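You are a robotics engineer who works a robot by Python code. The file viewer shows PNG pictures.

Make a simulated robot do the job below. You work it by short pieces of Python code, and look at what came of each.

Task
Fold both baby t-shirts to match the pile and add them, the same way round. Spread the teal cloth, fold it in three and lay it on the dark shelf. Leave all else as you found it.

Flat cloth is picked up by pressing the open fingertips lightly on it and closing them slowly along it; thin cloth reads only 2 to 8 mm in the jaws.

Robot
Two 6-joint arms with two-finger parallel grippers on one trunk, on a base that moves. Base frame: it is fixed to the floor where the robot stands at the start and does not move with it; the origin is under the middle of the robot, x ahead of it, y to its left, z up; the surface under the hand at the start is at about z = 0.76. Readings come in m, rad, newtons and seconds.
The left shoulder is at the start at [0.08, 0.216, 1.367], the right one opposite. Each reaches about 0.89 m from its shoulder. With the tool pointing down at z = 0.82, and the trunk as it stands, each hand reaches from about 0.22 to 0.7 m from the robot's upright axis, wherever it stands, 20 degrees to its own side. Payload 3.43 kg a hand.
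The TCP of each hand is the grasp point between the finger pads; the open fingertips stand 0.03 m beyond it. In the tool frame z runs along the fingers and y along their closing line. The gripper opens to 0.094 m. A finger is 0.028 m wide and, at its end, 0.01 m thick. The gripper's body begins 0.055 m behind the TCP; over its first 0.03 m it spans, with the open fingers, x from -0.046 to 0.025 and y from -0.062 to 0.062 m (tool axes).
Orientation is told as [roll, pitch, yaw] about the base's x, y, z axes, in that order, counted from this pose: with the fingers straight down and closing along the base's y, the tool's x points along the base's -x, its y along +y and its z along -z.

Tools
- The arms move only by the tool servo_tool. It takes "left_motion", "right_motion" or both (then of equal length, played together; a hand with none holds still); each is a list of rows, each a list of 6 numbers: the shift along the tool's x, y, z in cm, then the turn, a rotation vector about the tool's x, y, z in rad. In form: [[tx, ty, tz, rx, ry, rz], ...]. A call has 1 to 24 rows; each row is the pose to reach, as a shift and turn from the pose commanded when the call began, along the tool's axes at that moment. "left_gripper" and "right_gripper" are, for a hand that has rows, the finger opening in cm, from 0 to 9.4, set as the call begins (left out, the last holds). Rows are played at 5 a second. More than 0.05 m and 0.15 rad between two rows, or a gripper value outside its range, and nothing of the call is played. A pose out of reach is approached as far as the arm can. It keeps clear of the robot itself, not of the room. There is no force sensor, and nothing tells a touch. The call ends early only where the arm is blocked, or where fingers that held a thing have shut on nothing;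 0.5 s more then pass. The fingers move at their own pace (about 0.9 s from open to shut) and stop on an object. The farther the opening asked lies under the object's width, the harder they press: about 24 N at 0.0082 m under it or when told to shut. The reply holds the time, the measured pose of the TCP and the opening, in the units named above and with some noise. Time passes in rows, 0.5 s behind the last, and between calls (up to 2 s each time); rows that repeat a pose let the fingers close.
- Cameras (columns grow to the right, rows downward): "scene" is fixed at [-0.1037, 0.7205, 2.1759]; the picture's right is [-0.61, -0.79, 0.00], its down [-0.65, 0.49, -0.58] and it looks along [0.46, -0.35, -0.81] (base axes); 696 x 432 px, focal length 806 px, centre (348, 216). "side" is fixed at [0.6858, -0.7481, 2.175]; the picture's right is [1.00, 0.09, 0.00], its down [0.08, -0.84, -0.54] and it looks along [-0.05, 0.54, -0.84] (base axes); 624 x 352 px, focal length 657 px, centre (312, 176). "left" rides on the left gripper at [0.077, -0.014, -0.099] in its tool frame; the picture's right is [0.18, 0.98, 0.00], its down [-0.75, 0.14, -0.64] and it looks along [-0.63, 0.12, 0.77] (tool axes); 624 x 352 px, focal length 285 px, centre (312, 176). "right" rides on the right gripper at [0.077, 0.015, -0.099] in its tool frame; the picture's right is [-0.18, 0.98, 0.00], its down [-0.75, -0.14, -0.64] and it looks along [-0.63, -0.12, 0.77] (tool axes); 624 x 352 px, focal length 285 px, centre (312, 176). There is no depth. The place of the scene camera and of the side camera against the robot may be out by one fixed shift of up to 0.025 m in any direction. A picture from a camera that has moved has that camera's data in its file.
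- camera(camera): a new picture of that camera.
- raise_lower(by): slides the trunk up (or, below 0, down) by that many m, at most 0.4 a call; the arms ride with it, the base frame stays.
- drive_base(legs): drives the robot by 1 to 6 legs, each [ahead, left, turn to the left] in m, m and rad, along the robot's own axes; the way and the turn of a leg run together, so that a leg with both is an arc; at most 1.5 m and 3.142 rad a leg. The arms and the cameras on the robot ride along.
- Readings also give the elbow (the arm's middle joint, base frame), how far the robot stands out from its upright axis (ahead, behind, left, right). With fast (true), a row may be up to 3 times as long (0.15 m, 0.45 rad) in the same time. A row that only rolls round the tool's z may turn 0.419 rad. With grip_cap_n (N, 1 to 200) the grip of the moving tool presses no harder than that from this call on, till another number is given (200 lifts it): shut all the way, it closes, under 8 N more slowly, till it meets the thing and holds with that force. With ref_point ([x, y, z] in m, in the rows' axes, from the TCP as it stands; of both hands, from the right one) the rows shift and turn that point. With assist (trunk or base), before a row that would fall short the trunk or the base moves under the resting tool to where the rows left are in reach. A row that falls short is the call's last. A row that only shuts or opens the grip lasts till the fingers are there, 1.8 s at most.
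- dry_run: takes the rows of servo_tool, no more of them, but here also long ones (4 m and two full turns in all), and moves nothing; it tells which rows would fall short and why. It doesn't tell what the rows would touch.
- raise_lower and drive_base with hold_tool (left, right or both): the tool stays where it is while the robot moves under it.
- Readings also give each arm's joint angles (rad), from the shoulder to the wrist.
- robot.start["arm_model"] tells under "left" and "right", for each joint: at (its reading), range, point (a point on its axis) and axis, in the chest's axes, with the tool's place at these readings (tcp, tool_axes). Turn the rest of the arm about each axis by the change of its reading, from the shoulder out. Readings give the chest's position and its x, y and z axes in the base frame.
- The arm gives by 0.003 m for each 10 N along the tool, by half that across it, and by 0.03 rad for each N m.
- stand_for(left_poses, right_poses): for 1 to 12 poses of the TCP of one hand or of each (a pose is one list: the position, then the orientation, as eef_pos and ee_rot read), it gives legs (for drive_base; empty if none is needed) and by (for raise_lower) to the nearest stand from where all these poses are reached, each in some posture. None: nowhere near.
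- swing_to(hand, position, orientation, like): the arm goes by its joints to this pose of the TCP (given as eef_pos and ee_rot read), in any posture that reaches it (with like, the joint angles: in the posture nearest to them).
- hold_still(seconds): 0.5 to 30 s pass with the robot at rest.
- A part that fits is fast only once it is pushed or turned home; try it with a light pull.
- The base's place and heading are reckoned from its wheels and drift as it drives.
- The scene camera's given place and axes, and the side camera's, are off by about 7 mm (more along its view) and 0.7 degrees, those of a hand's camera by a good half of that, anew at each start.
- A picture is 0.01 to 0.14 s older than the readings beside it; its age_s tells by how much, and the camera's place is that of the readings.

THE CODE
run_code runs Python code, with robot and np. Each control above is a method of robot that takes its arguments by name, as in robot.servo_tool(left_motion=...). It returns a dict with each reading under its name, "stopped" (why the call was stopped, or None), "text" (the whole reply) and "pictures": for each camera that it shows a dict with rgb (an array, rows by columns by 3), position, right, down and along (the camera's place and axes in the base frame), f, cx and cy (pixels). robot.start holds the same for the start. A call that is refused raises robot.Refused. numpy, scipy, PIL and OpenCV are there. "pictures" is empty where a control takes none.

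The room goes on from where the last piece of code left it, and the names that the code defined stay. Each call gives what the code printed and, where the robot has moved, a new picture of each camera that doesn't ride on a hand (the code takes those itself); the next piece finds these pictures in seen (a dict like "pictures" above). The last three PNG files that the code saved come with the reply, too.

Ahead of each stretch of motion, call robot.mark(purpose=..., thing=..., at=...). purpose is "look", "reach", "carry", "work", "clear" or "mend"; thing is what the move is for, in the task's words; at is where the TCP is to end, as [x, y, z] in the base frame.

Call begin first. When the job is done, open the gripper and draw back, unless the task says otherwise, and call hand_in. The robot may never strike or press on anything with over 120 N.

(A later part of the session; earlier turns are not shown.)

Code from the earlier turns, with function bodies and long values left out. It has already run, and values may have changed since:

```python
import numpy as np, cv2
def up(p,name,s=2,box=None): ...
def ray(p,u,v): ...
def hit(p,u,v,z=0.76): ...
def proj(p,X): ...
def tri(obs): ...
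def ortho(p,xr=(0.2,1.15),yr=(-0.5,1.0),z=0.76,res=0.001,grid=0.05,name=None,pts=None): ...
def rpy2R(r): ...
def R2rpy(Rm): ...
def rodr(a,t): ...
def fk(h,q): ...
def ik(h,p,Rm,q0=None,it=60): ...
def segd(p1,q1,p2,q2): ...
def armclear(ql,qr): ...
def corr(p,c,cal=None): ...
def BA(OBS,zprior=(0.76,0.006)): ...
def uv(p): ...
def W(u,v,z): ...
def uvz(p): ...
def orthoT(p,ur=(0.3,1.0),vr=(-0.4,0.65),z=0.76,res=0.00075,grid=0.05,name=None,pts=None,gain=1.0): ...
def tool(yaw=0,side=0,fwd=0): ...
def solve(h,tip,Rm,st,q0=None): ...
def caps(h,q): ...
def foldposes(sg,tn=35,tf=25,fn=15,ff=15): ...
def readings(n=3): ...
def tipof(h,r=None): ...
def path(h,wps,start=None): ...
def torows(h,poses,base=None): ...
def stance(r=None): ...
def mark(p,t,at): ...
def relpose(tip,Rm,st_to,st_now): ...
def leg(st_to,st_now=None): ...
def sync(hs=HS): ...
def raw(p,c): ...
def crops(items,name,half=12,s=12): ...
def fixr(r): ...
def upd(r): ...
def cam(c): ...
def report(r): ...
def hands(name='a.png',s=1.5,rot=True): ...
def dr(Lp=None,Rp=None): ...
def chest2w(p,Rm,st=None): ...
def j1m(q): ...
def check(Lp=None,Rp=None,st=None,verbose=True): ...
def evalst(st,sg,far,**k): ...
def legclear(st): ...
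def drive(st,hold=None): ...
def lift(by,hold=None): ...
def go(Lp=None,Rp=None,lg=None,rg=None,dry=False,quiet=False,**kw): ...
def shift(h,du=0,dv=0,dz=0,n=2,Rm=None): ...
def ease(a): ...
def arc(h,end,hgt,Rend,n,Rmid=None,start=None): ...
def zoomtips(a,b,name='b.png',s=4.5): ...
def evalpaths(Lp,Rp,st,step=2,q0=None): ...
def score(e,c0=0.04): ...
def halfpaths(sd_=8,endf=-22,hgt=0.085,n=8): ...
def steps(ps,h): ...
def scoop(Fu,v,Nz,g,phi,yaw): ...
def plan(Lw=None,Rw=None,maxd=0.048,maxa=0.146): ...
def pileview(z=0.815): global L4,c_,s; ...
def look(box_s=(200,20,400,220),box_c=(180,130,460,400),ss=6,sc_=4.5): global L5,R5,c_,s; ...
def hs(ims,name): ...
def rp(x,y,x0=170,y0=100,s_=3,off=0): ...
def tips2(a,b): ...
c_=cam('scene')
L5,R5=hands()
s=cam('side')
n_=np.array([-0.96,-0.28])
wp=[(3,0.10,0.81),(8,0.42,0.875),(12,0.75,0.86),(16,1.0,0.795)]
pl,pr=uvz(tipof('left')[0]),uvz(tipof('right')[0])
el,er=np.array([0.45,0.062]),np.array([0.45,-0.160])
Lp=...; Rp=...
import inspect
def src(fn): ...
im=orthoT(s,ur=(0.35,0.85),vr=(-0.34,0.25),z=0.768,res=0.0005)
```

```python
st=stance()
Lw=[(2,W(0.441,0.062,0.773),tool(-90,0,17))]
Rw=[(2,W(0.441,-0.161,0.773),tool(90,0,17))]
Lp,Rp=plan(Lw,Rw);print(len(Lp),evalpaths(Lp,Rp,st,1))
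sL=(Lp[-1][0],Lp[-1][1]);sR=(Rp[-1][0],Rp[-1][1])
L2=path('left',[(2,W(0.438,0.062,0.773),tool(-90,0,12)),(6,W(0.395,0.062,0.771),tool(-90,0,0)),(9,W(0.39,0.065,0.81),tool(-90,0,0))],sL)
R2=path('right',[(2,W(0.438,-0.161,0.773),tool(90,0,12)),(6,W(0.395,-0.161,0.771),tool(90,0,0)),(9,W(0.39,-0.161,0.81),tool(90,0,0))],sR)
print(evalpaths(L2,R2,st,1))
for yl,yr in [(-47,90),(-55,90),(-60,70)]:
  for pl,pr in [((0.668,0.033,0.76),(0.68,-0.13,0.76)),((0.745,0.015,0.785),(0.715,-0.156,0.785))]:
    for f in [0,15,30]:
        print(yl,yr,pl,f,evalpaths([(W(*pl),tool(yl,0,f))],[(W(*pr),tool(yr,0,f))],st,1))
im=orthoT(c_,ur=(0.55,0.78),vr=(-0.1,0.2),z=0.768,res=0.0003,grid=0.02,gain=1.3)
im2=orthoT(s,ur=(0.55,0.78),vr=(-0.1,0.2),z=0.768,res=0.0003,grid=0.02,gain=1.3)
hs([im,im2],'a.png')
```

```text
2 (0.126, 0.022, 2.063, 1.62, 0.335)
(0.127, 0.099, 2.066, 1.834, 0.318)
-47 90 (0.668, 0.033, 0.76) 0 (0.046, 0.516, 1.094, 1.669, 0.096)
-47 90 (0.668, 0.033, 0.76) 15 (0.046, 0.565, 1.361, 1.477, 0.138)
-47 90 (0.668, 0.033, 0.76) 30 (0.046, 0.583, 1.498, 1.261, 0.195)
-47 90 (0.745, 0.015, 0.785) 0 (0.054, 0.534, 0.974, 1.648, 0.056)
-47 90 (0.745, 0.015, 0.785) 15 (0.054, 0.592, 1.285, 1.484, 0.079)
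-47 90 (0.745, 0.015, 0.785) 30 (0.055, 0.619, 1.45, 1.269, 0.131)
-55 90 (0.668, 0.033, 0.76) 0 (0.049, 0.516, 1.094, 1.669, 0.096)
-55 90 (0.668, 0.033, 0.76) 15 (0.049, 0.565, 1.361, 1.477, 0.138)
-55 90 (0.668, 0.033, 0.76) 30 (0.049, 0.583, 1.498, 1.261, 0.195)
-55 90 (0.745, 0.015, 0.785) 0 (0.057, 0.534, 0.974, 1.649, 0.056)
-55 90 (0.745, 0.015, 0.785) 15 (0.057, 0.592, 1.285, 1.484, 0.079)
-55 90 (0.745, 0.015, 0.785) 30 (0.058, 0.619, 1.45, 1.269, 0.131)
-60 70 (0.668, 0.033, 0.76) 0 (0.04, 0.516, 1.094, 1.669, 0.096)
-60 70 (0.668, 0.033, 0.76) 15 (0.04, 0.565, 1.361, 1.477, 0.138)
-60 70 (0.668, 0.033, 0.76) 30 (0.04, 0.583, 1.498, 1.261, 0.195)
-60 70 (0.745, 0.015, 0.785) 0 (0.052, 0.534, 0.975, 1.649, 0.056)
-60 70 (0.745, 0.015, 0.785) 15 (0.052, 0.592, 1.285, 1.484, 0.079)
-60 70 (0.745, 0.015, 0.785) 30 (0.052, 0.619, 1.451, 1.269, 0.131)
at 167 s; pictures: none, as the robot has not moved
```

```python
mark('work','orange t-shirt: lay the hem down',W(0.441,-0.05,0.80))
go(Lp,Rp,quiet=True)
mark('clear','orange t-shirt: let go of the hem and smooth it',W(0.39,-0.05,0.84))
go(L2,R2,lg=3.2,rg=3.2)
look(box_s=(200,120,400,300))
hs([orthoT(s,ur=(0.35,0.85),vr=(-0.34,0.25),z=0.768,res=0.0005)],'a.png')
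```

```text
left tip [0.3897 0.0655 0.8099] err mm [-0.3  0.5 -0.1] gap 0.032
right tip [ 0.3899 -0.1611  0.8094] err mm [-0.1 -0.1 -0.6] gap 0.0318
t 169.9 stopped None stance [  0.171   0.099 -20.038   1.35 ]
at 170 s; pictures: scene, side, b.png, c.png, a.png
```

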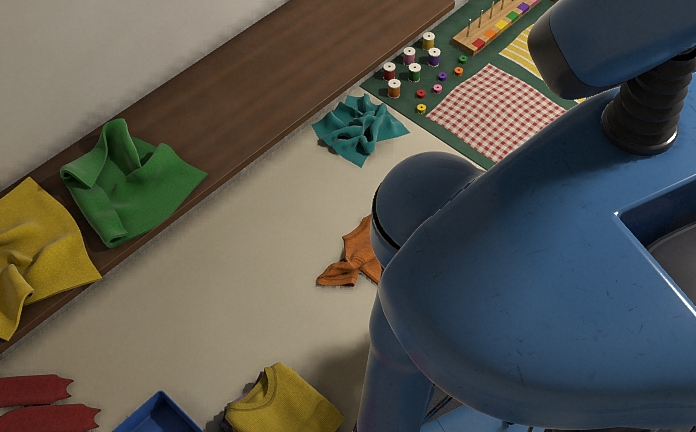

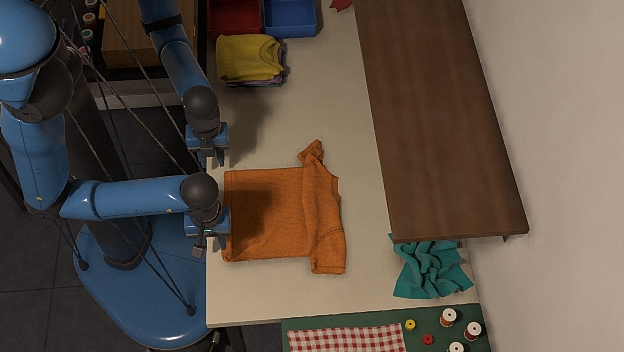

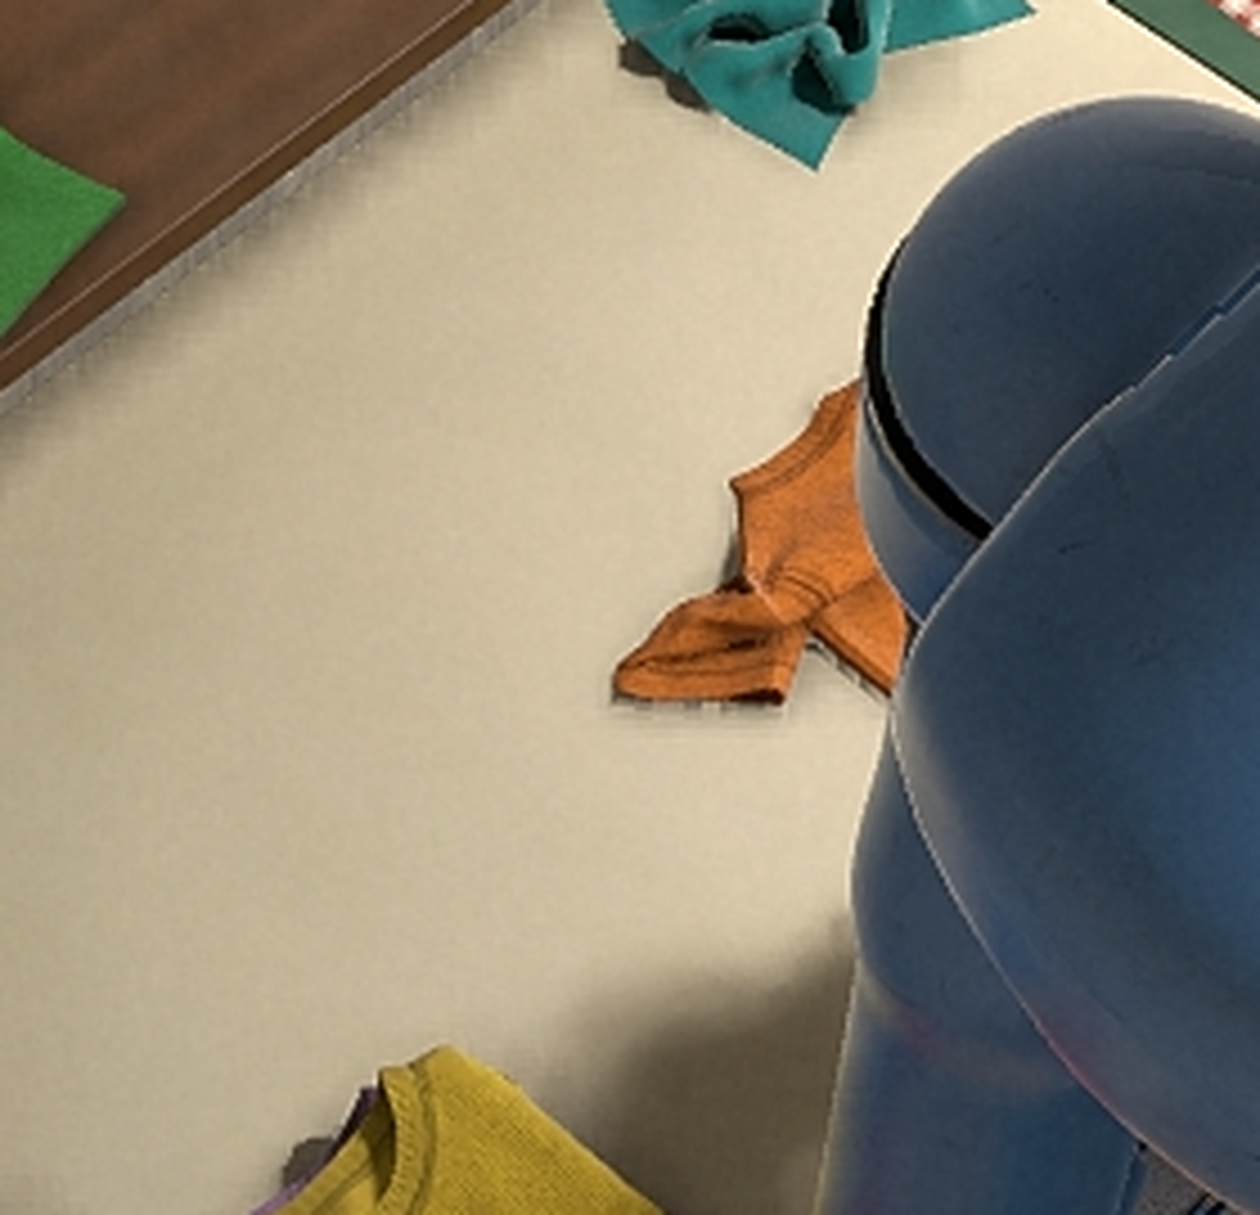

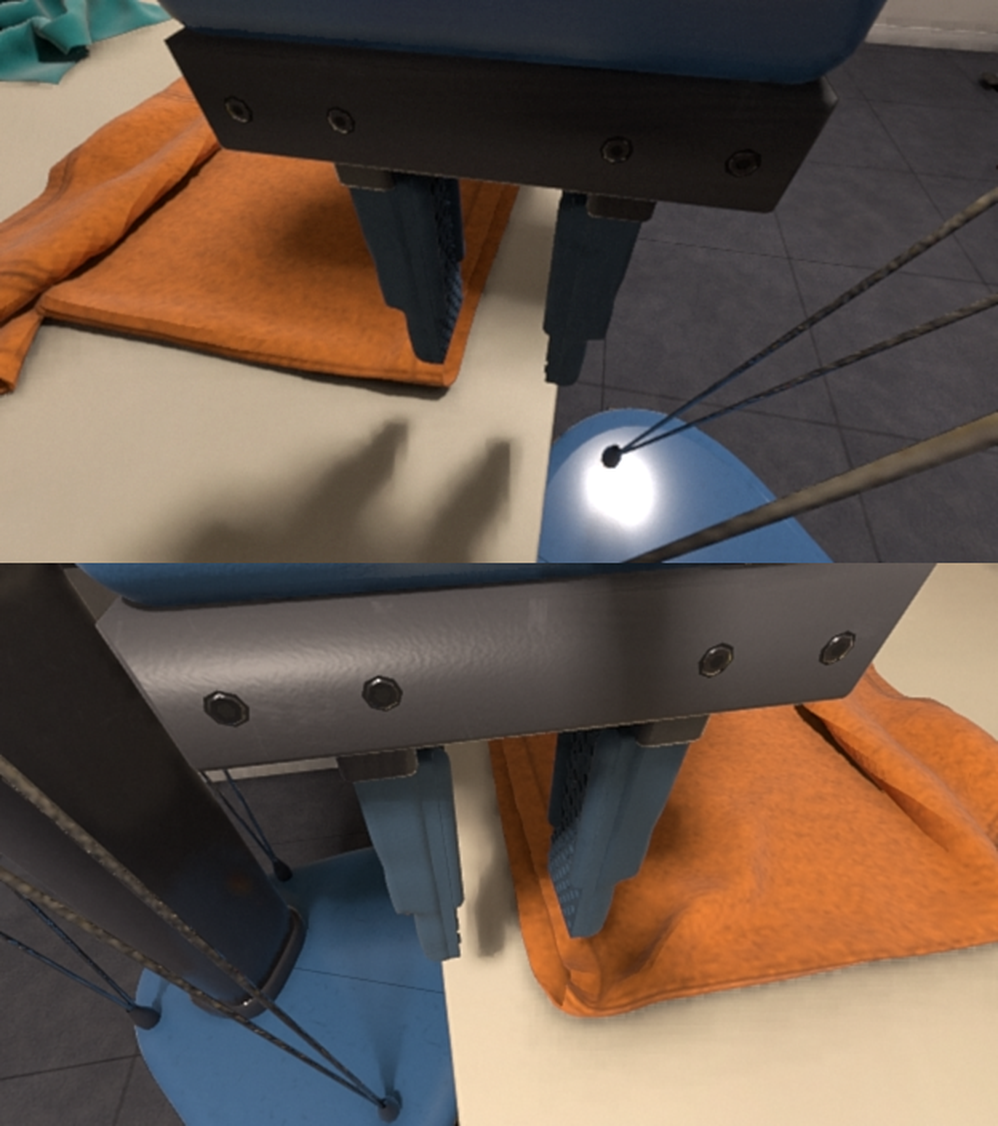

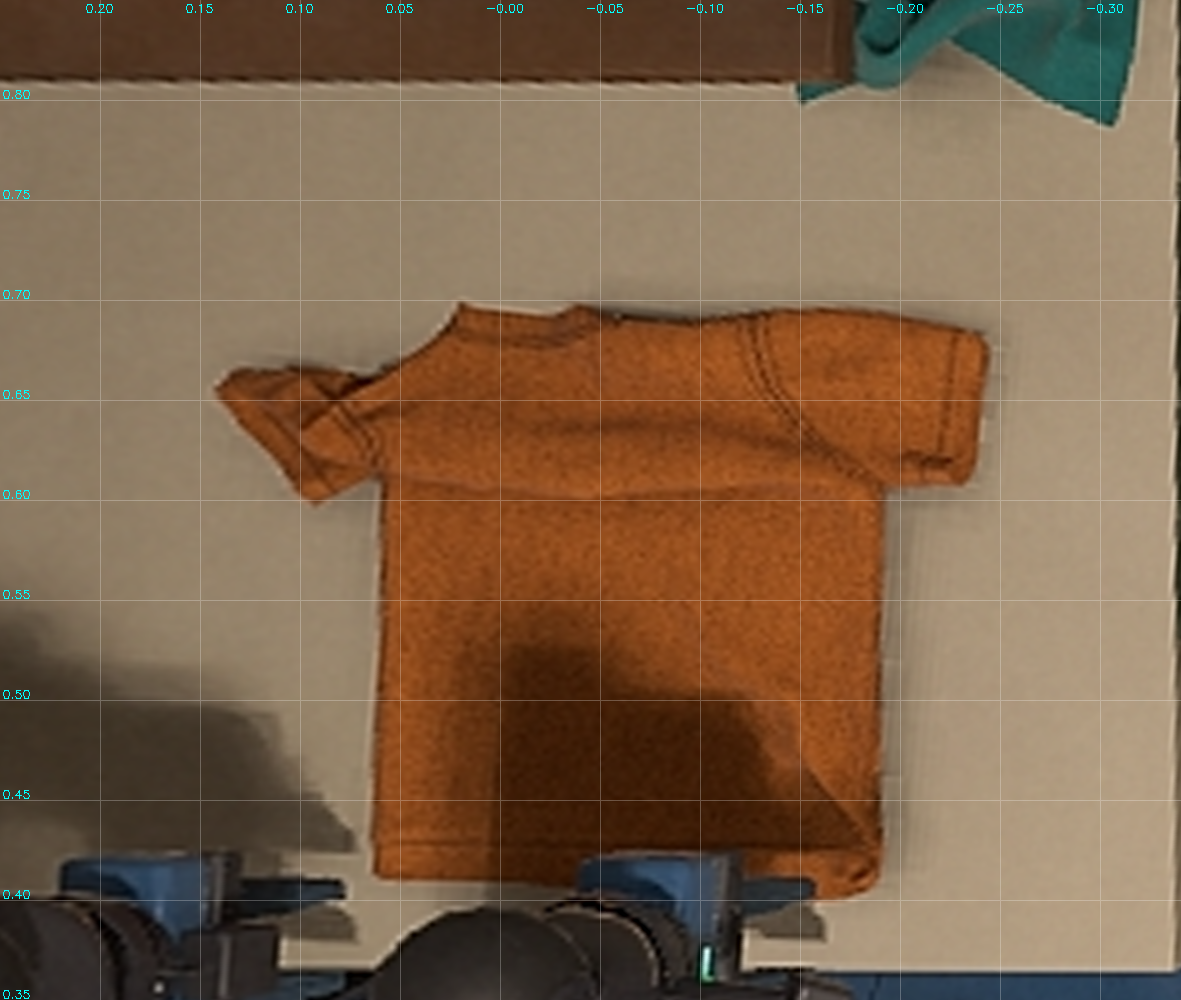

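```python
st=stance()
Lw=[(4,W(0.52,0.055,0.835),tool(-72,0,8)),(10,W(0.672,0.034,0.80),tool(-50,0,4))]
Rw=[(4,W(0.52,-0.15,0.835),tool(90,0,8)),(10,W(0.683,-0.125,0.80),tool(90,0,4))]
Lp,Rp=plan(Lw,Rw);print(len(Lp),evalpaths(Lp,Rp,st,1))
mark('reach','orange t-shirt: its shoulders',W(0.677,-0.045,0.79))
go(Lp,Rp,lg=3.4,rg=3.4)
look(box_s=(260,120,380,290))
im=orthoT(L5,ur=(0.58,0.76),vr=(-0.06,0.16),z=0.768,res=0.0003,grid=0.02,gain=1.3)
im2=orthoT(R5,ur=(0.58,0.76),vr=(-0.26,-0.02),z=0.768,res=0.0003,grid=0.02)
hs([im,im2],'b.png')
```

```text
10 (0.043, 0.199, 1.3, 1.866, 0.071)
left tip [0.6718 0.0341 0.7992] err mm [-0.2  0.1 -0.8] gap 0.035
right tip [ 0.6828 -0.1243  0.7995] err mm [-0.2  0.7 -0.5] gap 0.0348
t 172.4 stopped None stance [  0.171   0.099 -20.038   1.35 ]
at 172 s; pictures: scene, side, a.png, c.png, b.png
```

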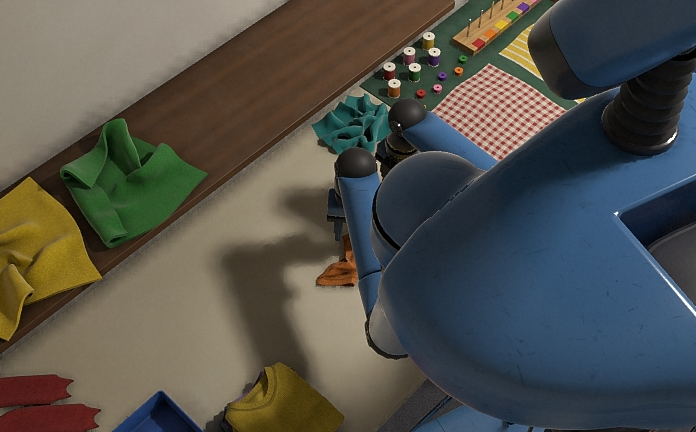

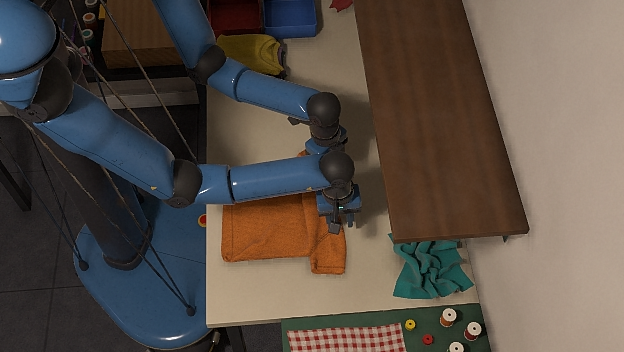

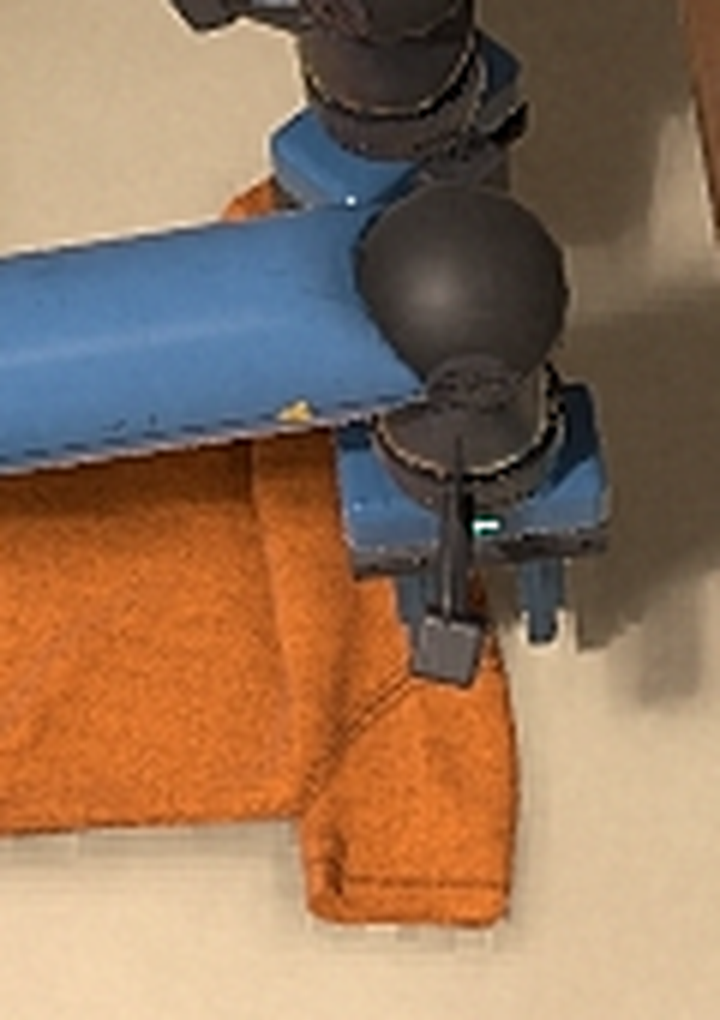

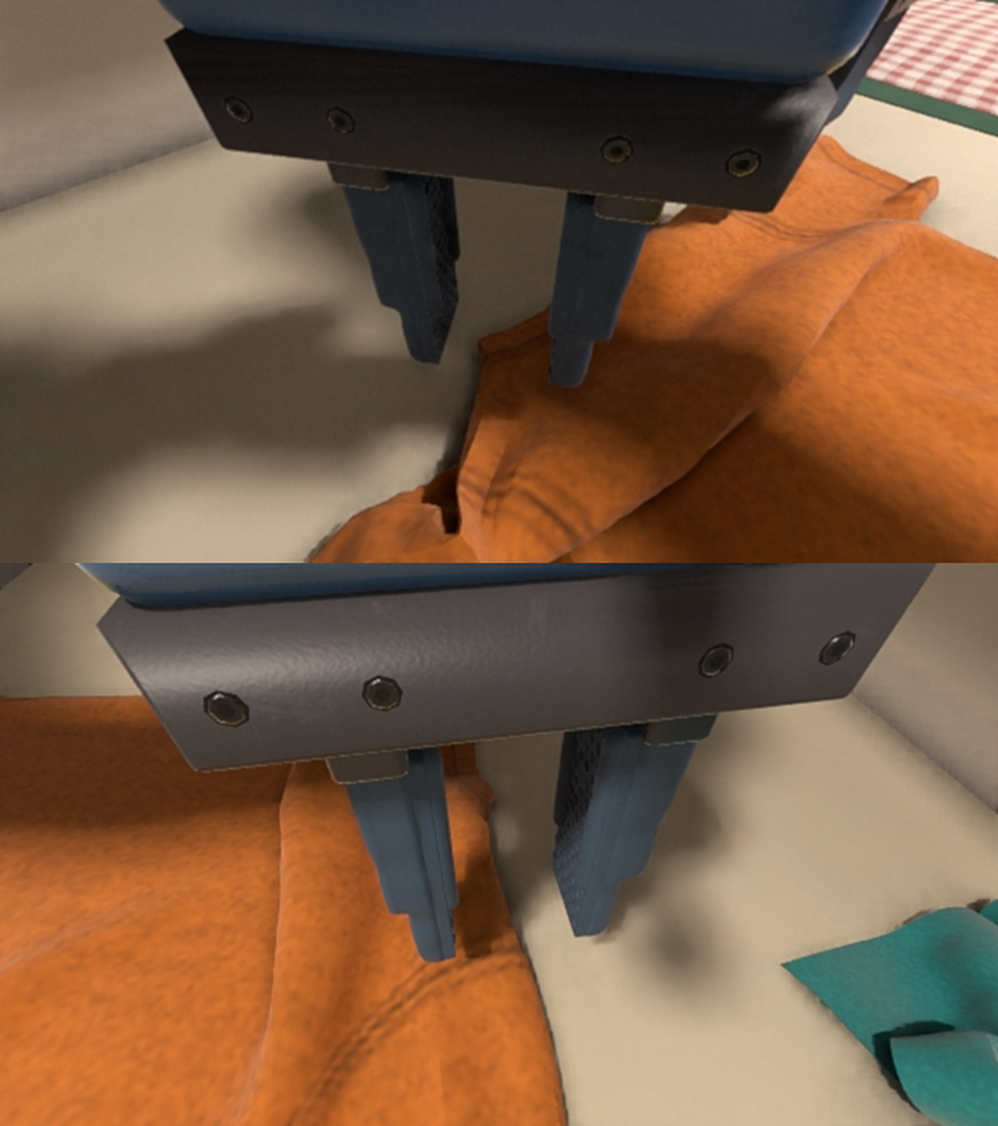

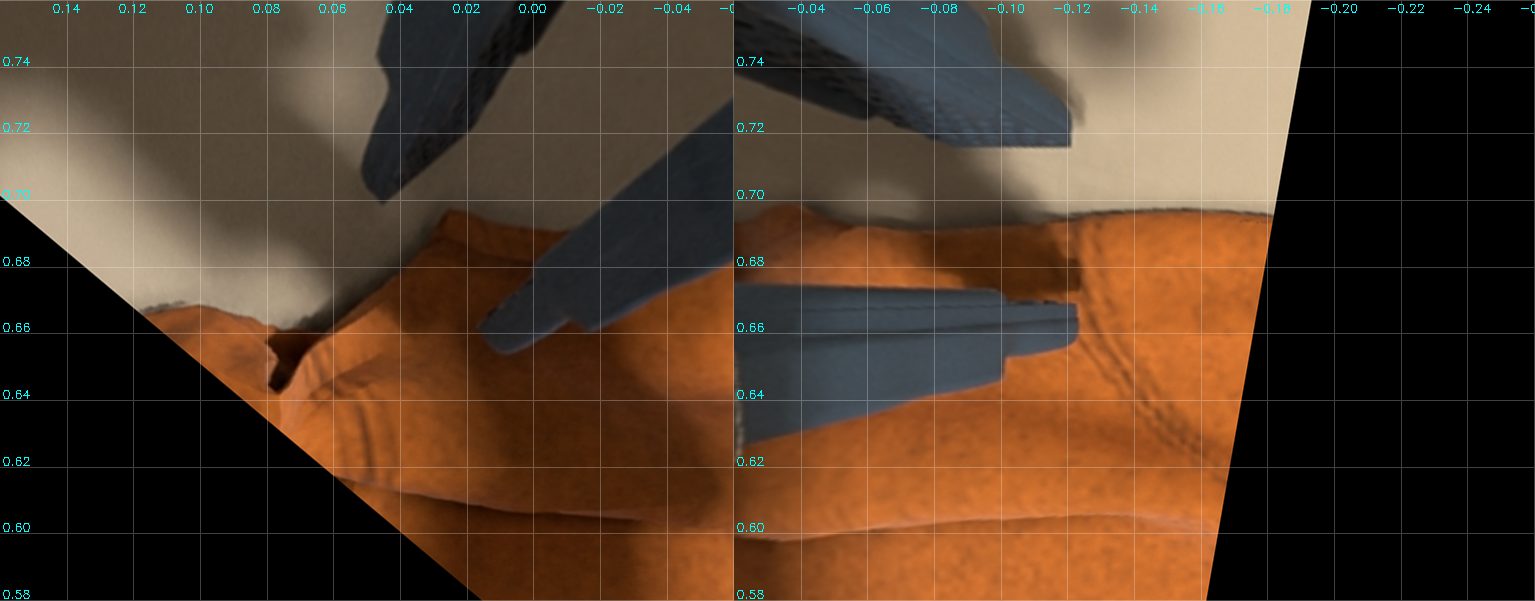

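```python
Lp,Rp=plan([(3,W(0.672,0.036,0.760),tool(-50,0,0))],[(3,W(0.685,-0.125,0.760),tool(90,0,0))])
go(Lp,Rp,quiet=True)
nL=np.array([np.sin(np.radians(50)),np.cos(np.radians(50))])
go(shift('left',*(-0.008*nL),0,1),shift('right',-0.008,0,0,1),lg=1.8,rg=1.8,quiet=True)
go(shift('left',*(-0.007*nL),0,1),shift('right',-0.007,0,0,1),lg=0,rg=0)
hands('a.png')
```

```text
left tip [0.6608 0.0256 0.7635] err mm [ 0.3 -0.7  3.5] gap 0.0083
right tip [ 0.6697 -0.1244  0.7621] err mm [-0.3  0.6  2.1] gap 0.003
t 175.1 stopped None stance [  0.169   0.099 -20.038   1.35 ]
at 175 s; pictures: scene, side, a.png
```

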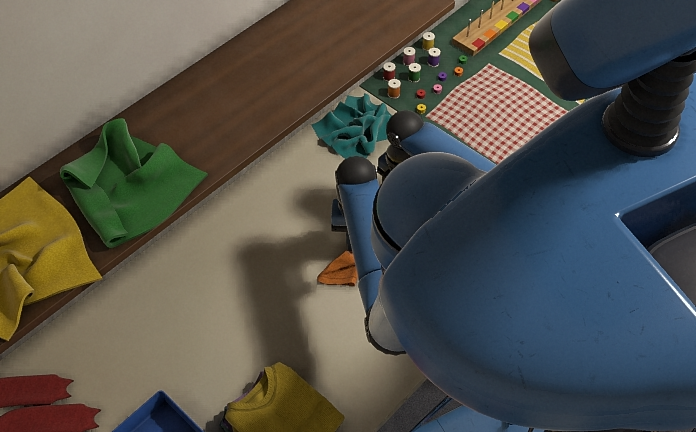

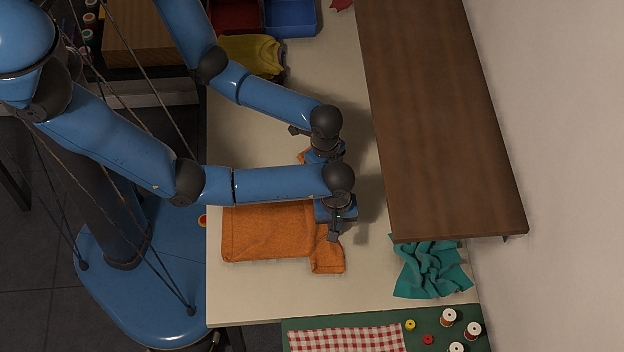

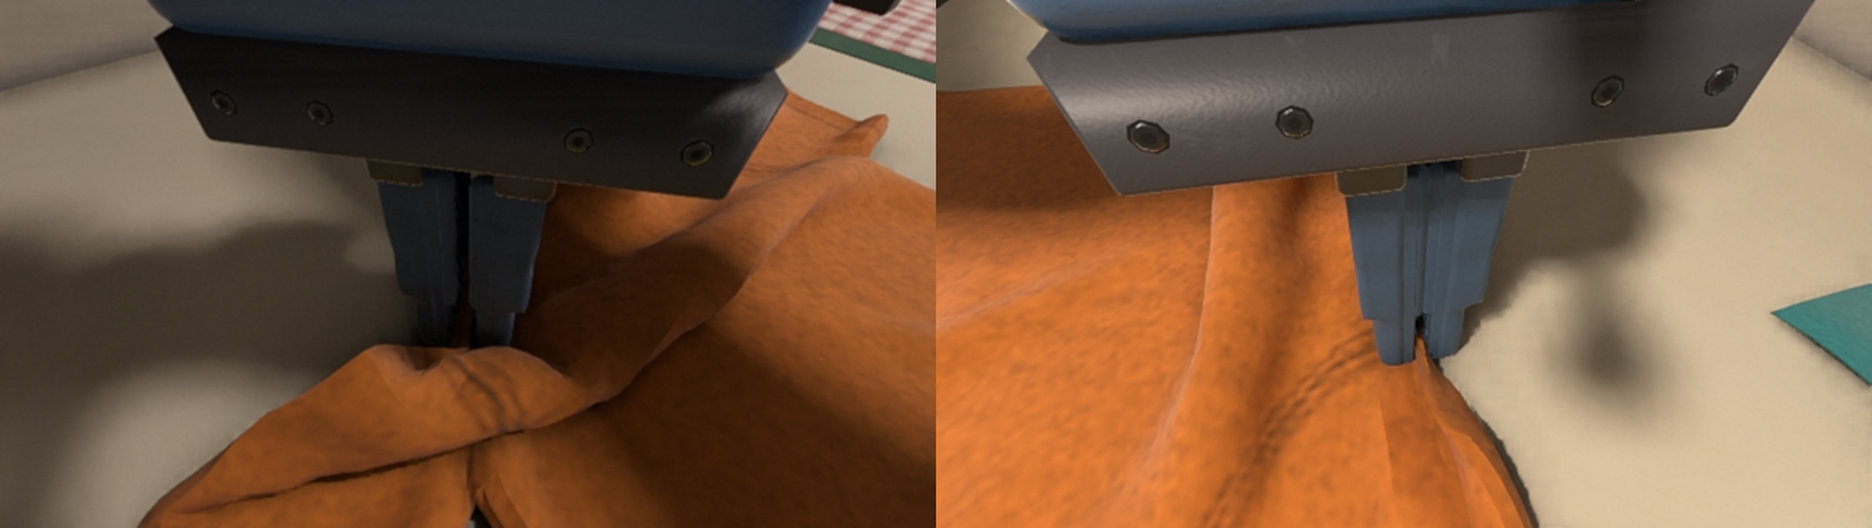

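```python
st=stance()
Lw=[(2,W(0.664,0.024,0.785),tool(-51,0,0)),(5,W(0.688,0.008,0.81),tool(-56,0,0))]
Rw=[(2,W(0.671,-0.128,0.785),tool(87,0,0)),(5,W(0.680,-0.146,0.81),tool(74,0,0))]
Lp,Rp=plan(Lw,Rw);print(len(Lp),evalpaths(Lp,Rp,st,1))
mark('work','orange t-shirt: draw the pleat out',W(0.71,-0.08,0.81))
go(Lp,Rp)
look(box_s=(210,120,380,290))
```

```text
5 (0.032, 0.516, 1.177, 1.789, 0.049)
left tip [0.6873 0.0089 0.8086] err mm [-0.7  0.9 -1.4] gap 0.0022
right tip [ 0.6799 -0.146   0.8095] err mm [-0.1  0.  -0.5] gap 0.0027
t 177.4 stopped None stance [  0.171   0.099 -20.038   1.35 ]
at 177 s; pictures: scene, side, a.png, b.png, c.png
```

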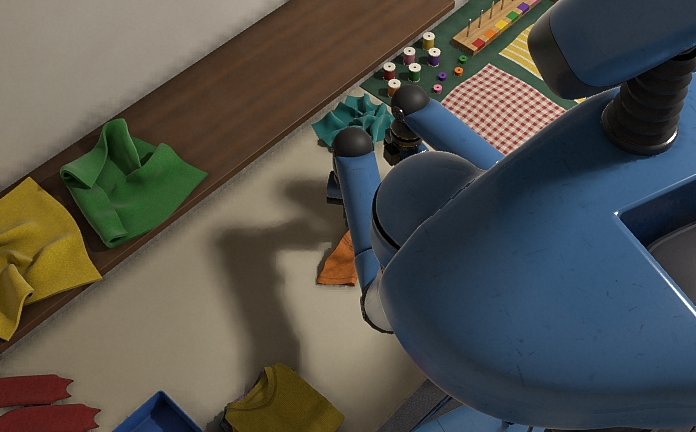

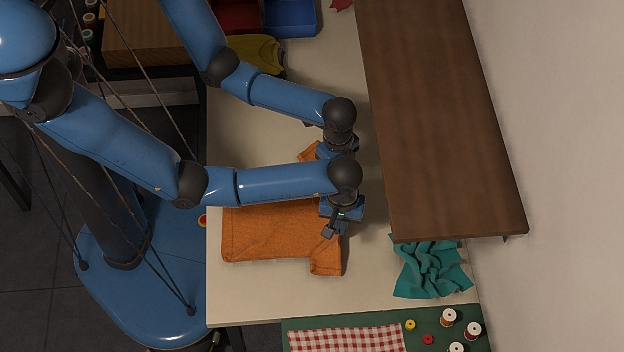

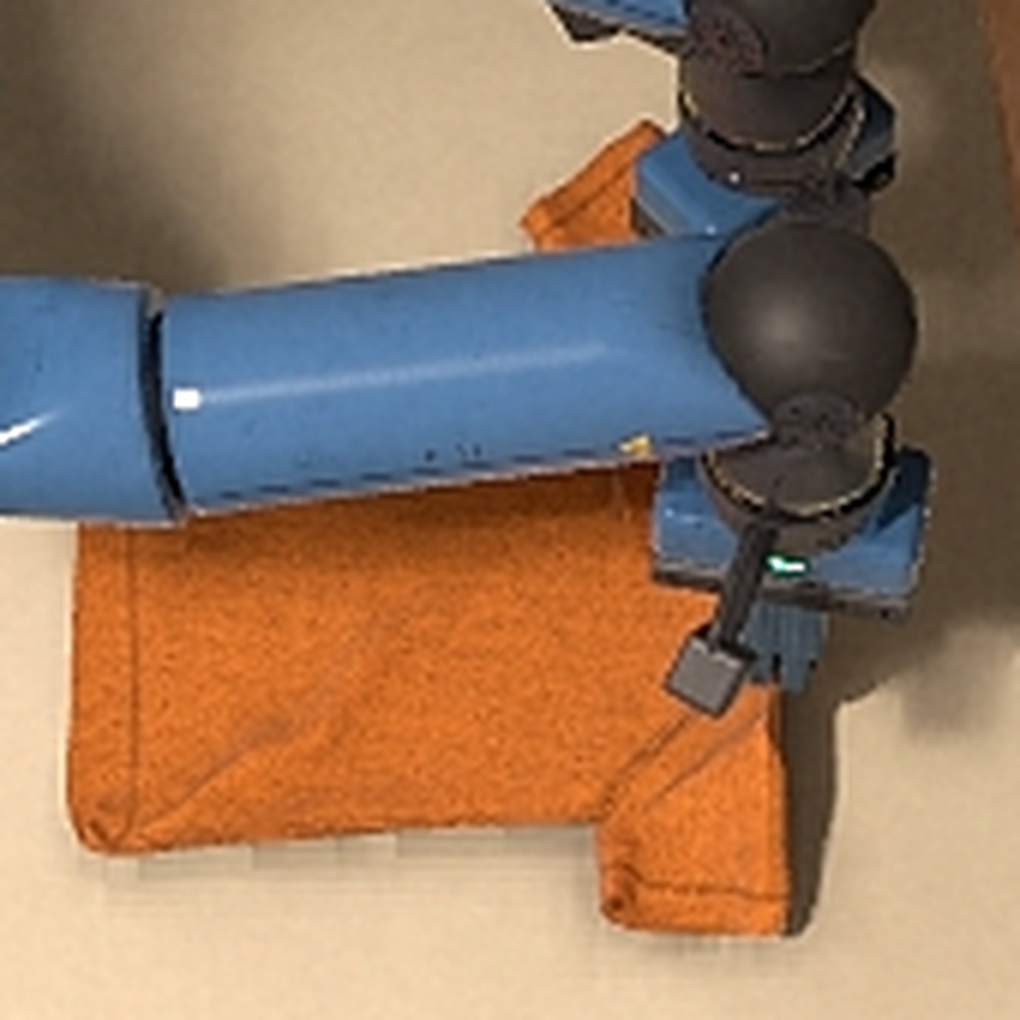

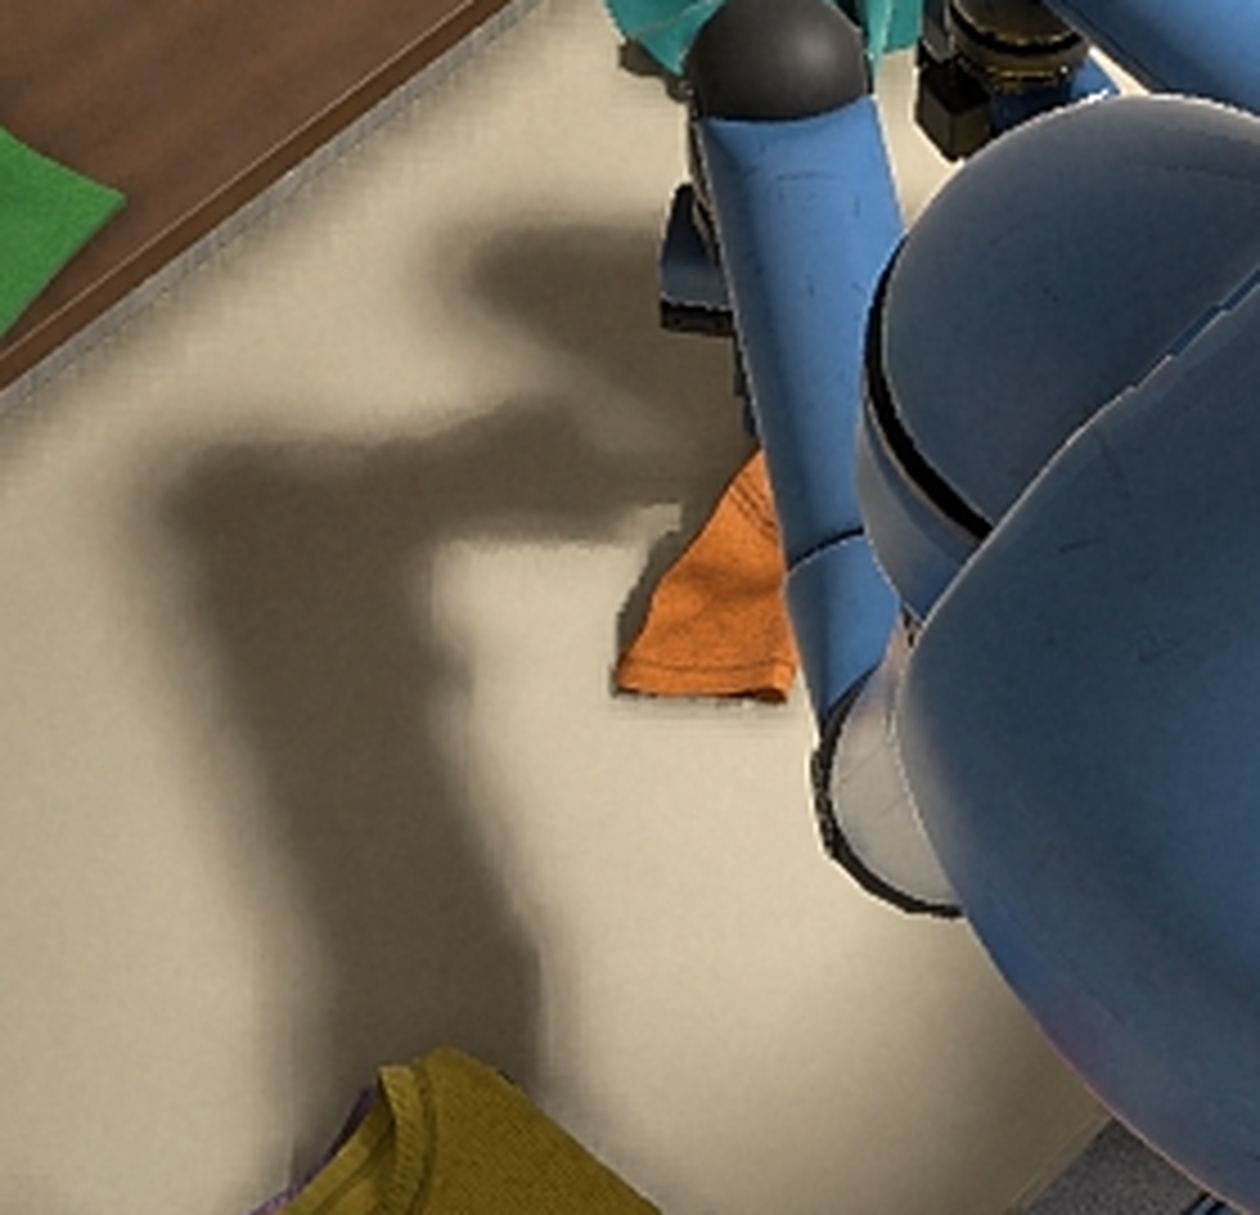

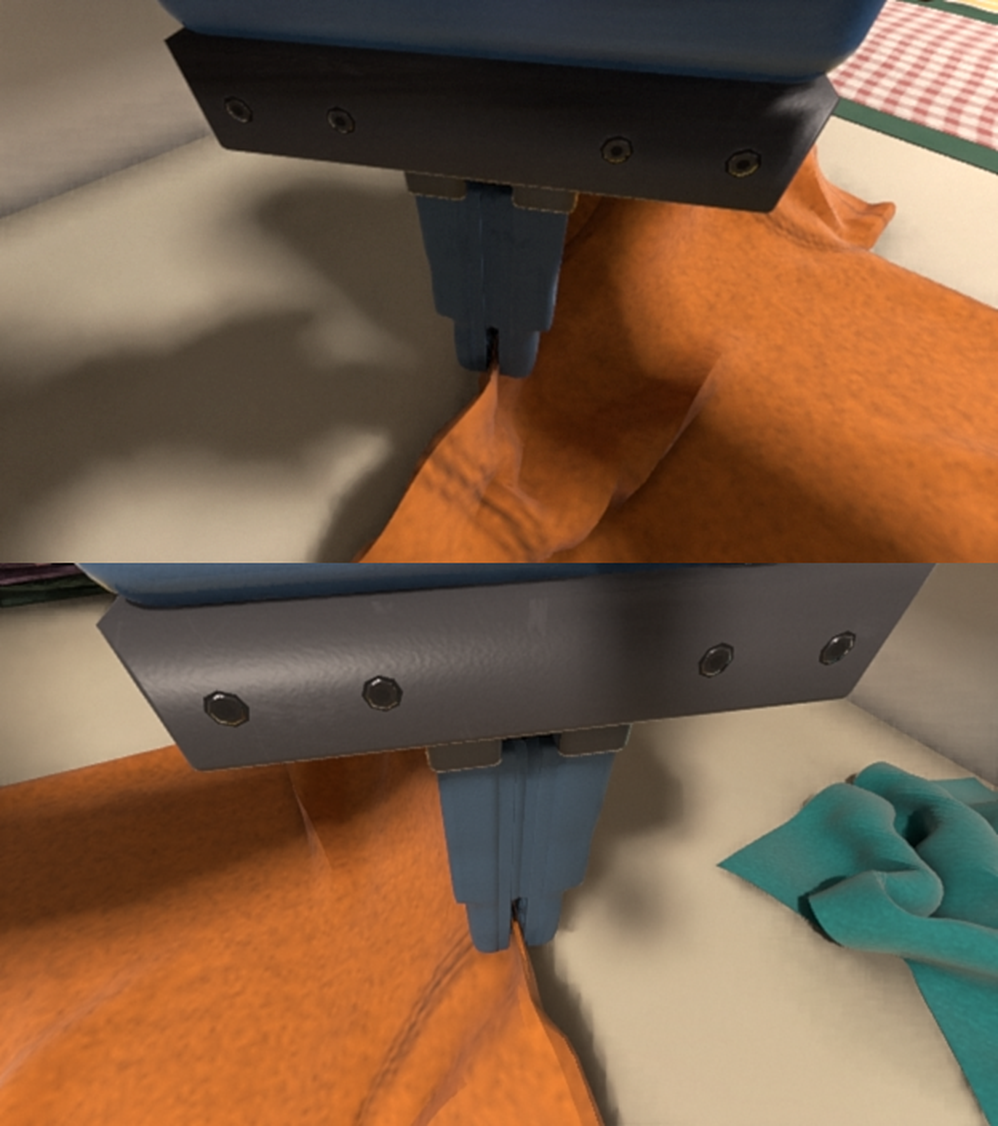

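```python
st=stance()
Lw=[(3,W(0.716,-0.002,0.802),tool(-60,0,0)),(6,W(0.732,-0.004,0.78),tool(-62,0,0))]
Rw=[(3,W(0.693,-0.159,0.802),tool(68,0,0)),(6,W(0.708,-0.166,0.78),tool(64,0,0))]
Lp,Rp=plan(Lw,Rw);print(len(Lp),evalpaths(Lp,Rp,st,1))
o=check(Lp,Rp,st)
```

```text
6 (0.032, 0.553, 0.997, 1.779, 0.043)
ik bad [] | arm clear 0 (np.float64(0.033), 'body', 'body') | shelf 0.043 | end q [-0.24  0.41  0.    1.22  0.   -1.63 -0.49] [-0.28  0.55  0.    1.   -0.   -1.55 -1.18]
   chest margin L 0.63 R 0.55 max|j6| 1.78 1.70 min elbow 1.22 1.00
at 177 s; pictures: none, as the robot has not moved
```

```python
go(Lp,Rp)
look(box_s=(210,120,380,290))
hs([orthoT(s,ur=(0.35,0.85),vr=(-0.34,0.25),z=0.768,res=0.0005)],'b.png')
```

```text
left tip [ 0.731  -0.0031  0.7785] err mm [-1.   0.9 -1.5] gap 0.0022
right tip [ 0.7077 -0.1661  0.7795] err mm [-0.3 -0.1 -0.5] gap 0.0027
t 179.1 stopped None stance [  0.171   0.099 -20.038   1.35 ]
at 179 s; pictures: scene, side, a.png, c.png, b.png
```

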